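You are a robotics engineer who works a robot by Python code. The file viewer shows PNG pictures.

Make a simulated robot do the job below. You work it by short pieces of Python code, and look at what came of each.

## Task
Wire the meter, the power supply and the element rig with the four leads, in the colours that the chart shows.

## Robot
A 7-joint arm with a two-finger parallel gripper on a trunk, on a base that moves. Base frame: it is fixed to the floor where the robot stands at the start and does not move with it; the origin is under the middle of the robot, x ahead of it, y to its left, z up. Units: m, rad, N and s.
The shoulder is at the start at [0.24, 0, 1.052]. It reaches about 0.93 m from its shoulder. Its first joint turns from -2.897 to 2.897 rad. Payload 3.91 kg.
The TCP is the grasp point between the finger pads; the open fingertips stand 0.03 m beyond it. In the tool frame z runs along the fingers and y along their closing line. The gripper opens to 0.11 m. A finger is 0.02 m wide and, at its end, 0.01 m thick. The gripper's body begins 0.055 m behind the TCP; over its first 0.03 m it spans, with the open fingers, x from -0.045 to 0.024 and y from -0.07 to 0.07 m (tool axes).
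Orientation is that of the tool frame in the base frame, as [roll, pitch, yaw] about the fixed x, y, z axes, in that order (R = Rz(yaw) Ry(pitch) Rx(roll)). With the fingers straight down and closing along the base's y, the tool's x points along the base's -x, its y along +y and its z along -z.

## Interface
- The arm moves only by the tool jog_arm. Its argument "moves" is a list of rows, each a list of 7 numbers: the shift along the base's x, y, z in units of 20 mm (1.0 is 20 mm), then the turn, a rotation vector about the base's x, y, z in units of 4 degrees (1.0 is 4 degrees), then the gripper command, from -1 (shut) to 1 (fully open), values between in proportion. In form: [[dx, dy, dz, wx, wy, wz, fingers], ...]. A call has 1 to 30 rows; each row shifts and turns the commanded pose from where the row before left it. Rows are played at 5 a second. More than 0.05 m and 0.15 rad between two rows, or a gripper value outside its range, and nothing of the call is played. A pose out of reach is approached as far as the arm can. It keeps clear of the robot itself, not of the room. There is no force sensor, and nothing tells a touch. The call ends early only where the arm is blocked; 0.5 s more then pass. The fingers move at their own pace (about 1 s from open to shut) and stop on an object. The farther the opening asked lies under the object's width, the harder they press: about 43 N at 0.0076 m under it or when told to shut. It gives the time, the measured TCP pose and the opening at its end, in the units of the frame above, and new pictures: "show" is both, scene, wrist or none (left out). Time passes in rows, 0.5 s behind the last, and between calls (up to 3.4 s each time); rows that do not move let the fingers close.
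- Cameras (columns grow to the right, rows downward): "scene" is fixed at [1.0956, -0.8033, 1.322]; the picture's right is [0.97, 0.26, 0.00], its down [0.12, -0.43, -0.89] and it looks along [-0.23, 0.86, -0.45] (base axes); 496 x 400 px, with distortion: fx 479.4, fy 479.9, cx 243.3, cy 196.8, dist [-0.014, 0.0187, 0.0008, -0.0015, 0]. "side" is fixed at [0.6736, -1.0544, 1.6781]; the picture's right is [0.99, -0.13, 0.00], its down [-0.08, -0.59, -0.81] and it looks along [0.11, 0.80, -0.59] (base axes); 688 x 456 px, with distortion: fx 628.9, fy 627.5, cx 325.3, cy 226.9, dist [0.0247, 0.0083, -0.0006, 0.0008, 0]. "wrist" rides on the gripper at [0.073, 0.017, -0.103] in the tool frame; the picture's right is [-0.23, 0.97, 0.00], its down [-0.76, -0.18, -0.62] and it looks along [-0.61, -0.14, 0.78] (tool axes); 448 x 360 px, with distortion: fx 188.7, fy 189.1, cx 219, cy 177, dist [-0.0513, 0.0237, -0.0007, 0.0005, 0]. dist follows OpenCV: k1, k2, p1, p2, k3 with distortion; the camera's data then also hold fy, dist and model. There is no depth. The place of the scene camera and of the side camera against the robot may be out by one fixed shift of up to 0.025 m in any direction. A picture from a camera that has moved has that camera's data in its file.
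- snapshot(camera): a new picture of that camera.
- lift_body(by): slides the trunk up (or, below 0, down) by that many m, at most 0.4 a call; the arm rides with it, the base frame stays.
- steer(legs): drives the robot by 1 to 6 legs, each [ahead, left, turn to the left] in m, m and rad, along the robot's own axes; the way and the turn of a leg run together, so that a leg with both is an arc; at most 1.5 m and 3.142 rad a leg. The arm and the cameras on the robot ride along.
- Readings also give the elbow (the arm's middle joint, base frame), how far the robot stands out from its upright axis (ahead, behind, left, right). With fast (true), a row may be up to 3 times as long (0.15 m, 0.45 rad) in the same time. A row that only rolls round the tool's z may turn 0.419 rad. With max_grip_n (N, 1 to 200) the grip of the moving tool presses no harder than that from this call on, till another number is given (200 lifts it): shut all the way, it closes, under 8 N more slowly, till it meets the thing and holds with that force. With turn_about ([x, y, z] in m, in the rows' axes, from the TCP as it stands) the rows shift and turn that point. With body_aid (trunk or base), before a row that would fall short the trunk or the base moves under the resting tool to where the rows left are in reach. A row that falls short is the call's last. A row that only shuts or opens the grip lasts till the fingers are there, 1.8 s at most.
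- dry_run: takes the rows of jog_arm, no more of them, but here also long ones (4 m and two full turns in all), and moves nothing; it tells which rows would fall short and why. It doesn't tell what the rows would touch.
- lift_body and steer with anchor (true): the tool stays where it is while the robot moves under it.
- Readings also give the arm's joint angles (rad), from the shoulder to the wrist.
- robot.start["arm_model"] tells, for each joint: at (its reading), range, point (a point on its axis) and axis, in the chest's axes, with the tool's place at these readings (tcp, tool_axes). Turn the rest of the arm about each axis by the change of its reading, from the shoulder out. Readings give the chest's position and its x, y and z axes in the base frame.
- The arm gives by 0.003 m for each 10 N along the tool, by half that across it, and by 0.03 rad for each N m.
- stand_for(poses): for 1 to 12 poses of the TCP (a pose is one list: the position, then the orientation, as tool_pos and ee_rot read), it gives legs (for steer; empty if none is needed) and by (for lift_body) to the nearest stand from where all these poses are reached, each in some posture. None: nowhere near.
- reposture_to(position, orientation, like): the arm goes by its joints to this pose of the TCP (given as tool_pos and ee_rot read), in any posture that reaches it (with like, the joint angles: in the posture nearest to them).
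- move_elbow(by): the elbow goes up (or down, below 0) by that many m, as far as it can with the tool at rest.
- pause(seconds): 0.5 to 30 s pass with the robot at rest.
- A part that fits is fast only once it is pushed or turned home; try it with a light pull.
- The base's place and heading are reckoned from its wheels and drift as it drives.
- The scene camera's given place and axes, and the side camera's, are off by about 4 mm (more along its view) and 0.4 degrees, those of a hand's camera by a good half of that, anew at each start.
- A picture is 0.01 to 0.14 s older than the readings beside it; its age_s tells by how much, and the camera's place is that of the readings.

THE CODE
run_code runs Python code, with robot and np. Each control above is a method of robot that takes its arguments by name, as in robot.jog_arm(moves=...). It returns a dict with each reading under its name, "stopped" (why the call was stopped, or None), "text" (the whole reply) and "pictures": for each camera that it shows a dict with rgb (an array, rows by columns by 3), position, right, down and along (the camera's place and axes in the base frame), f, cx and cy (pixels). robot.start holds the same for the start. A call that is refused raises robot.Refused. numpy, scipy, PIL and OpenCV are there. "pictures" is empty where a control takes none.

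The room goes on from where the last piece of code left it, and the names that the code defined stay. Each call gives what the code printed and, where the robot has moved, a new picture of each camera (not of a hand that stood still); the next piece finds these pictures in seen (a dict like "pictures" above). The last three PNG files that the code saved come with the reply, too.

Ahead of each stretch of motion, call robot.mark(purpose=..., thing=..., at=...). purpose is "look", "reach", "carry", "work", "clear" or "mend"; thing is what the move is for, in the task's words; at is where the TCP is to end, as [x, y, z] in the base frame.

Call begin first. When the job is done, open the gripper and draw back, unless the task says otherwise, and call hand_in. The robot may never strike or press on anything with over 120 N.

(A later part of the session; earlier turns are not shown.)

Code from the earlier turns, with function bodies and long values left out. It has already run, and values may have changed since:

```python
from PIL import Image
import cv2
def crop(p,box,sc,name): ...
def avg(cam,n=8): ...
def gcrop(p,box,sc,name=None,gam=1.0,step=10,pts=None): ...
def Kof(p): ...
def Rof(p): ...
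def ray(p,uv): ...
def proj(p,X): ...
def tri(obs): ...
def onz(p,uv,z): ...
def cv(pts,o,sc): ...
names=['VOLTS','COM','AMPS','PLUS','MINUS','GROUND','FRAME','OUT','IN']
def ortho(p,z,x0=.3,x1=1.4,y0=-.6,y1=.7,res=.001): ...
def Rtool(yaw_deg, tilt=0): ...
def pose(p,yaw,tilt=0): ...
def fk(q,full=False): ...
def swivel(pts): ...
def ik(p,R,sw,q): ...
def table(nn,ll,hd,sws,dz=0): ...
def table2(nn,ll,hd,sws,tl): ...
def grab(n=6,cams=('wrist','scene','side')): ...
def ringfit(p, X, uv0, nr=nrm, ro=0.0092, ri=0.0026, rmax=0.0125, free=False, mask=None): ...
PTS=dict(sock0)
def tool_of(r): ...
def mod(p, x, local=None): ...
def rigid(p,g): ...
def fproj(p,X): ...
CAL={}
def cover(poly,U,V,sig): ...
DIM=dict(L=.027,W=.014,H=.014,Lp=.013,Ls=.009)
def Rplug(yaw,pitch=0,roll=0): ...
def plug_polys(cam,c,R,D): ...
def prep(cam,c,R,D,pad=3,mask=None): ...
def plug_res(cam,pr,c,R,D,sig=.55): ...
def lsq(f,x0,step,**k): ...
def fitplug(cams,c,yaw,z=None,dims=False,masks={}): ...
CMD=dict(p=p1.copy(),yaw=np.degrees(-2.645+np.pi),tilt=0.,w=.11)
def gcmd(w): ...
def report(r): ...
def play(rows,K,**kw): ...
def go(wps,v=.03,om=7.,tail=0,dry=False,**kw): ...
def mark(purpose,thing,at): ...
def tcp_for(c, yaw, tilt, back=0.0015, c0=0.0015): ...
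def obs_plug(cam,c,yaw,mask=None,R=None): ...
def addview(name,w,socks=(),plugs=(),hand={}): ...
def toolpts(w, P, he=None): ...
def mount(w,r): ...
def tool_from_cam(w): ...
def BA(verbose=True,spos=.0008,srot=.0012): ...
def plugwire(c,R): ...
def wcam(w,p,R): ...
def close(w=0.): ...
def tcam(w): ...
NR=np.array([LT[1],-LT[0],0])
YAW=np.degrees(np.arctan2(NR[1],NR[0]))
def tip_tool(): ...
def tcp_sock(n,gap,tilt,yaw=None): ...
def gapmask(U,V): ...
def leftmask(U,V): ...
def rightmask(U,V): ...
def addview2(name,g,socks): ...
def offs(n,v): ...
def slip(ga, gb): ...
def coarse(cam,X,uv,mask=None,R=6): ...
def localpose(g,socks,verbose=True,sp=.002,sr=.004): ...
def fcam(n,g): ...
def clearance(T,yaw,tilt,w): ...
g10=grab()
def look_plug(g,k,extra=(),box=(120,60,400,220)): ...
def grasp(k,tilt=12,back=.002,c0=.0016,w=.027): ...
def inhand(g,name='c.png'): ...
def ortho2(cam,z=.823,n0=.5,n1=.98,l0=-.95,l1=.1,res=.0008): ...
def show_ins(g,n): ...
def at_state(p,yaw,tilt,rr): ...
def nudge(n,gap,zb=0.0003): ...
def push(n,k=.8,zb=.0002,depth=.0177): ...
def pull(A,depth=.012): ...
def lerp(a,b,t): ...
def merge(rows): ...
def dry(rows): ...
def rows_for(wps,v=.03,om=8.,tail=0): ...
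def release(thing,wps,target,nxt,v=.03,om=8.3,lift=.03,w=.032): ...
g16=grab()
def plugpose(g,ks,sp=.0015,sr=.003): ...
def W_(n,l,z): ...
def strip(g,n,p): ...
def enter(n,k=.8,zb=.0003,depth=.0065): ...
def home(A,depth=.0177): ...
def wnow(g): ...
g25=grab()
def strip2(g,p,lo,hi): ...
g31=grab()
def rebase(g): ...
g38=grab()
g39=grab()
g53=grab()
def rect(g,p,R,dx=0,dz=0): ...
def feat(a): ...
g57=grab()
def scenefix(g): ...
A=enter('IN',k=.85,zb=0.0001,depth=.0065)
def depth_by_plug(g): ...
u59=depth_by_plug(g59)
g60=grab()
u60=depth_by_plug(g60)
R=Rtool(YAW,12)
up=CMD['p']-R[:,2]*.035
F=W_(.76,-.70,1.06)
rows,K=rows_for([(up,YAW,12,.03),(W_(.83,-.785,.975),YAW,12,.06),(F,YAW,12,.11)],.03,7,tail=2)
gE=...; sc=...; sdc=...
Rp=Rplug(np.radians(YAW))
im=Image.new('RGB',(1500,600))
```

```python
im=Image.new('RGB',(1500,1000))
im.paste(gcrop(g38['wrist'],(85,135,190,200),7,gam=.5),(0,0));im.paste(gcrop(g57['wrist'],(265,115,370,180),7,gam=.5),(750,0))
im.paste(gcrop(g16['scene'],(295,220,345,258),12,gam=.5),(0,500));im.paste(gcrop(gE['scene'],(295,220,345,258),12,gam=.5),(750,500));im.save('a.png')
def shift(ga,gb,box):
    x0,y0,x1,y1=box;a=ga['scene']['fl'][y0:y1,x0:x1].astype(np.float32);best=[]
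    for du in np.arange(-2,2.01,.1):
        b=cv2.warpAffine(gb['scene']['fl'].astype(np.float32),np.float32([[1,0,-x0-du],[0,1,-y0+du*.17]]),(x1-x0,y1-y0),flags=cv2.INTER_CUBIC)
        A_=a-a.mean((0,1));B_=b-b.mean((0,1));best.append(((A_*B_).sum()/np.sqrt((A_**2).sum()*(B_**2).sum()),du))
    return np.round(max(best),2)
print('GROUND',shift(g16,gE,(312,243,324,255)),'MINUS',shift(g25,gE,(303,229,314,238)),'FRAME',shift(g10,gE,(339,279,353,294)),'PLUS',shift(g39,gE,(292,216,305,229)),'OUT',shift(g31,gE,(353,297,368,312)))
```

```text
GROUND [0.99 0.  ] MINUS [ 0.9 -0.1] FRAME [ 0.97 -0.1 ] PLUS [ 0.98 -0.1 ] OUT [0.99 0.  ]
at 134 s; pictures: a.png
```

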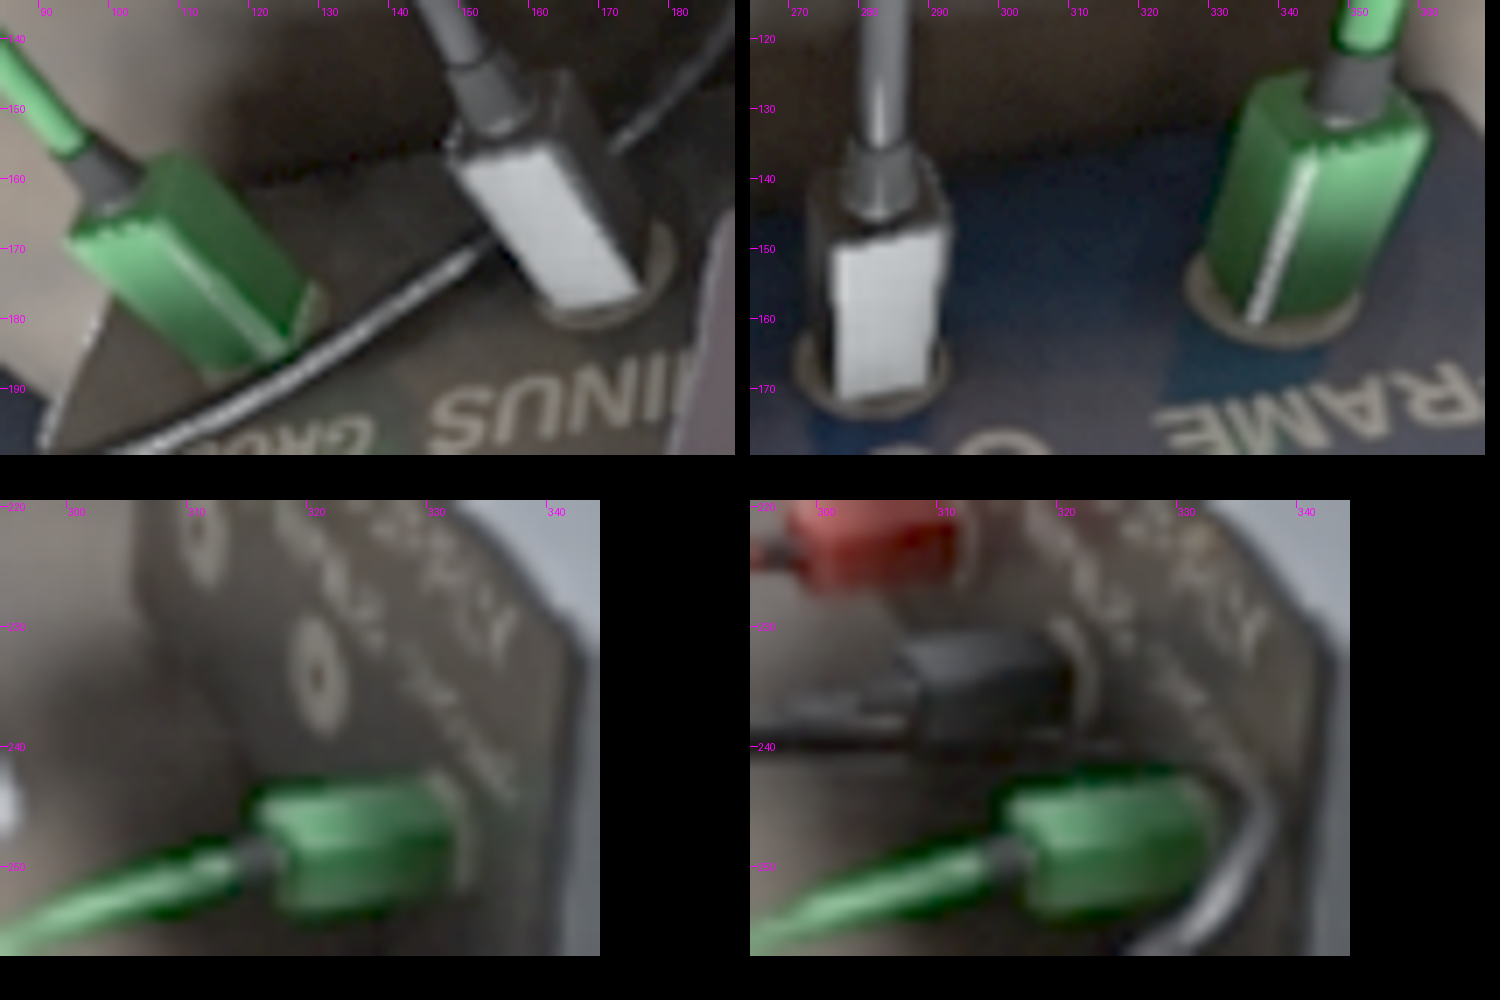

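Request:
hand_in()

```text
Handed in.
```

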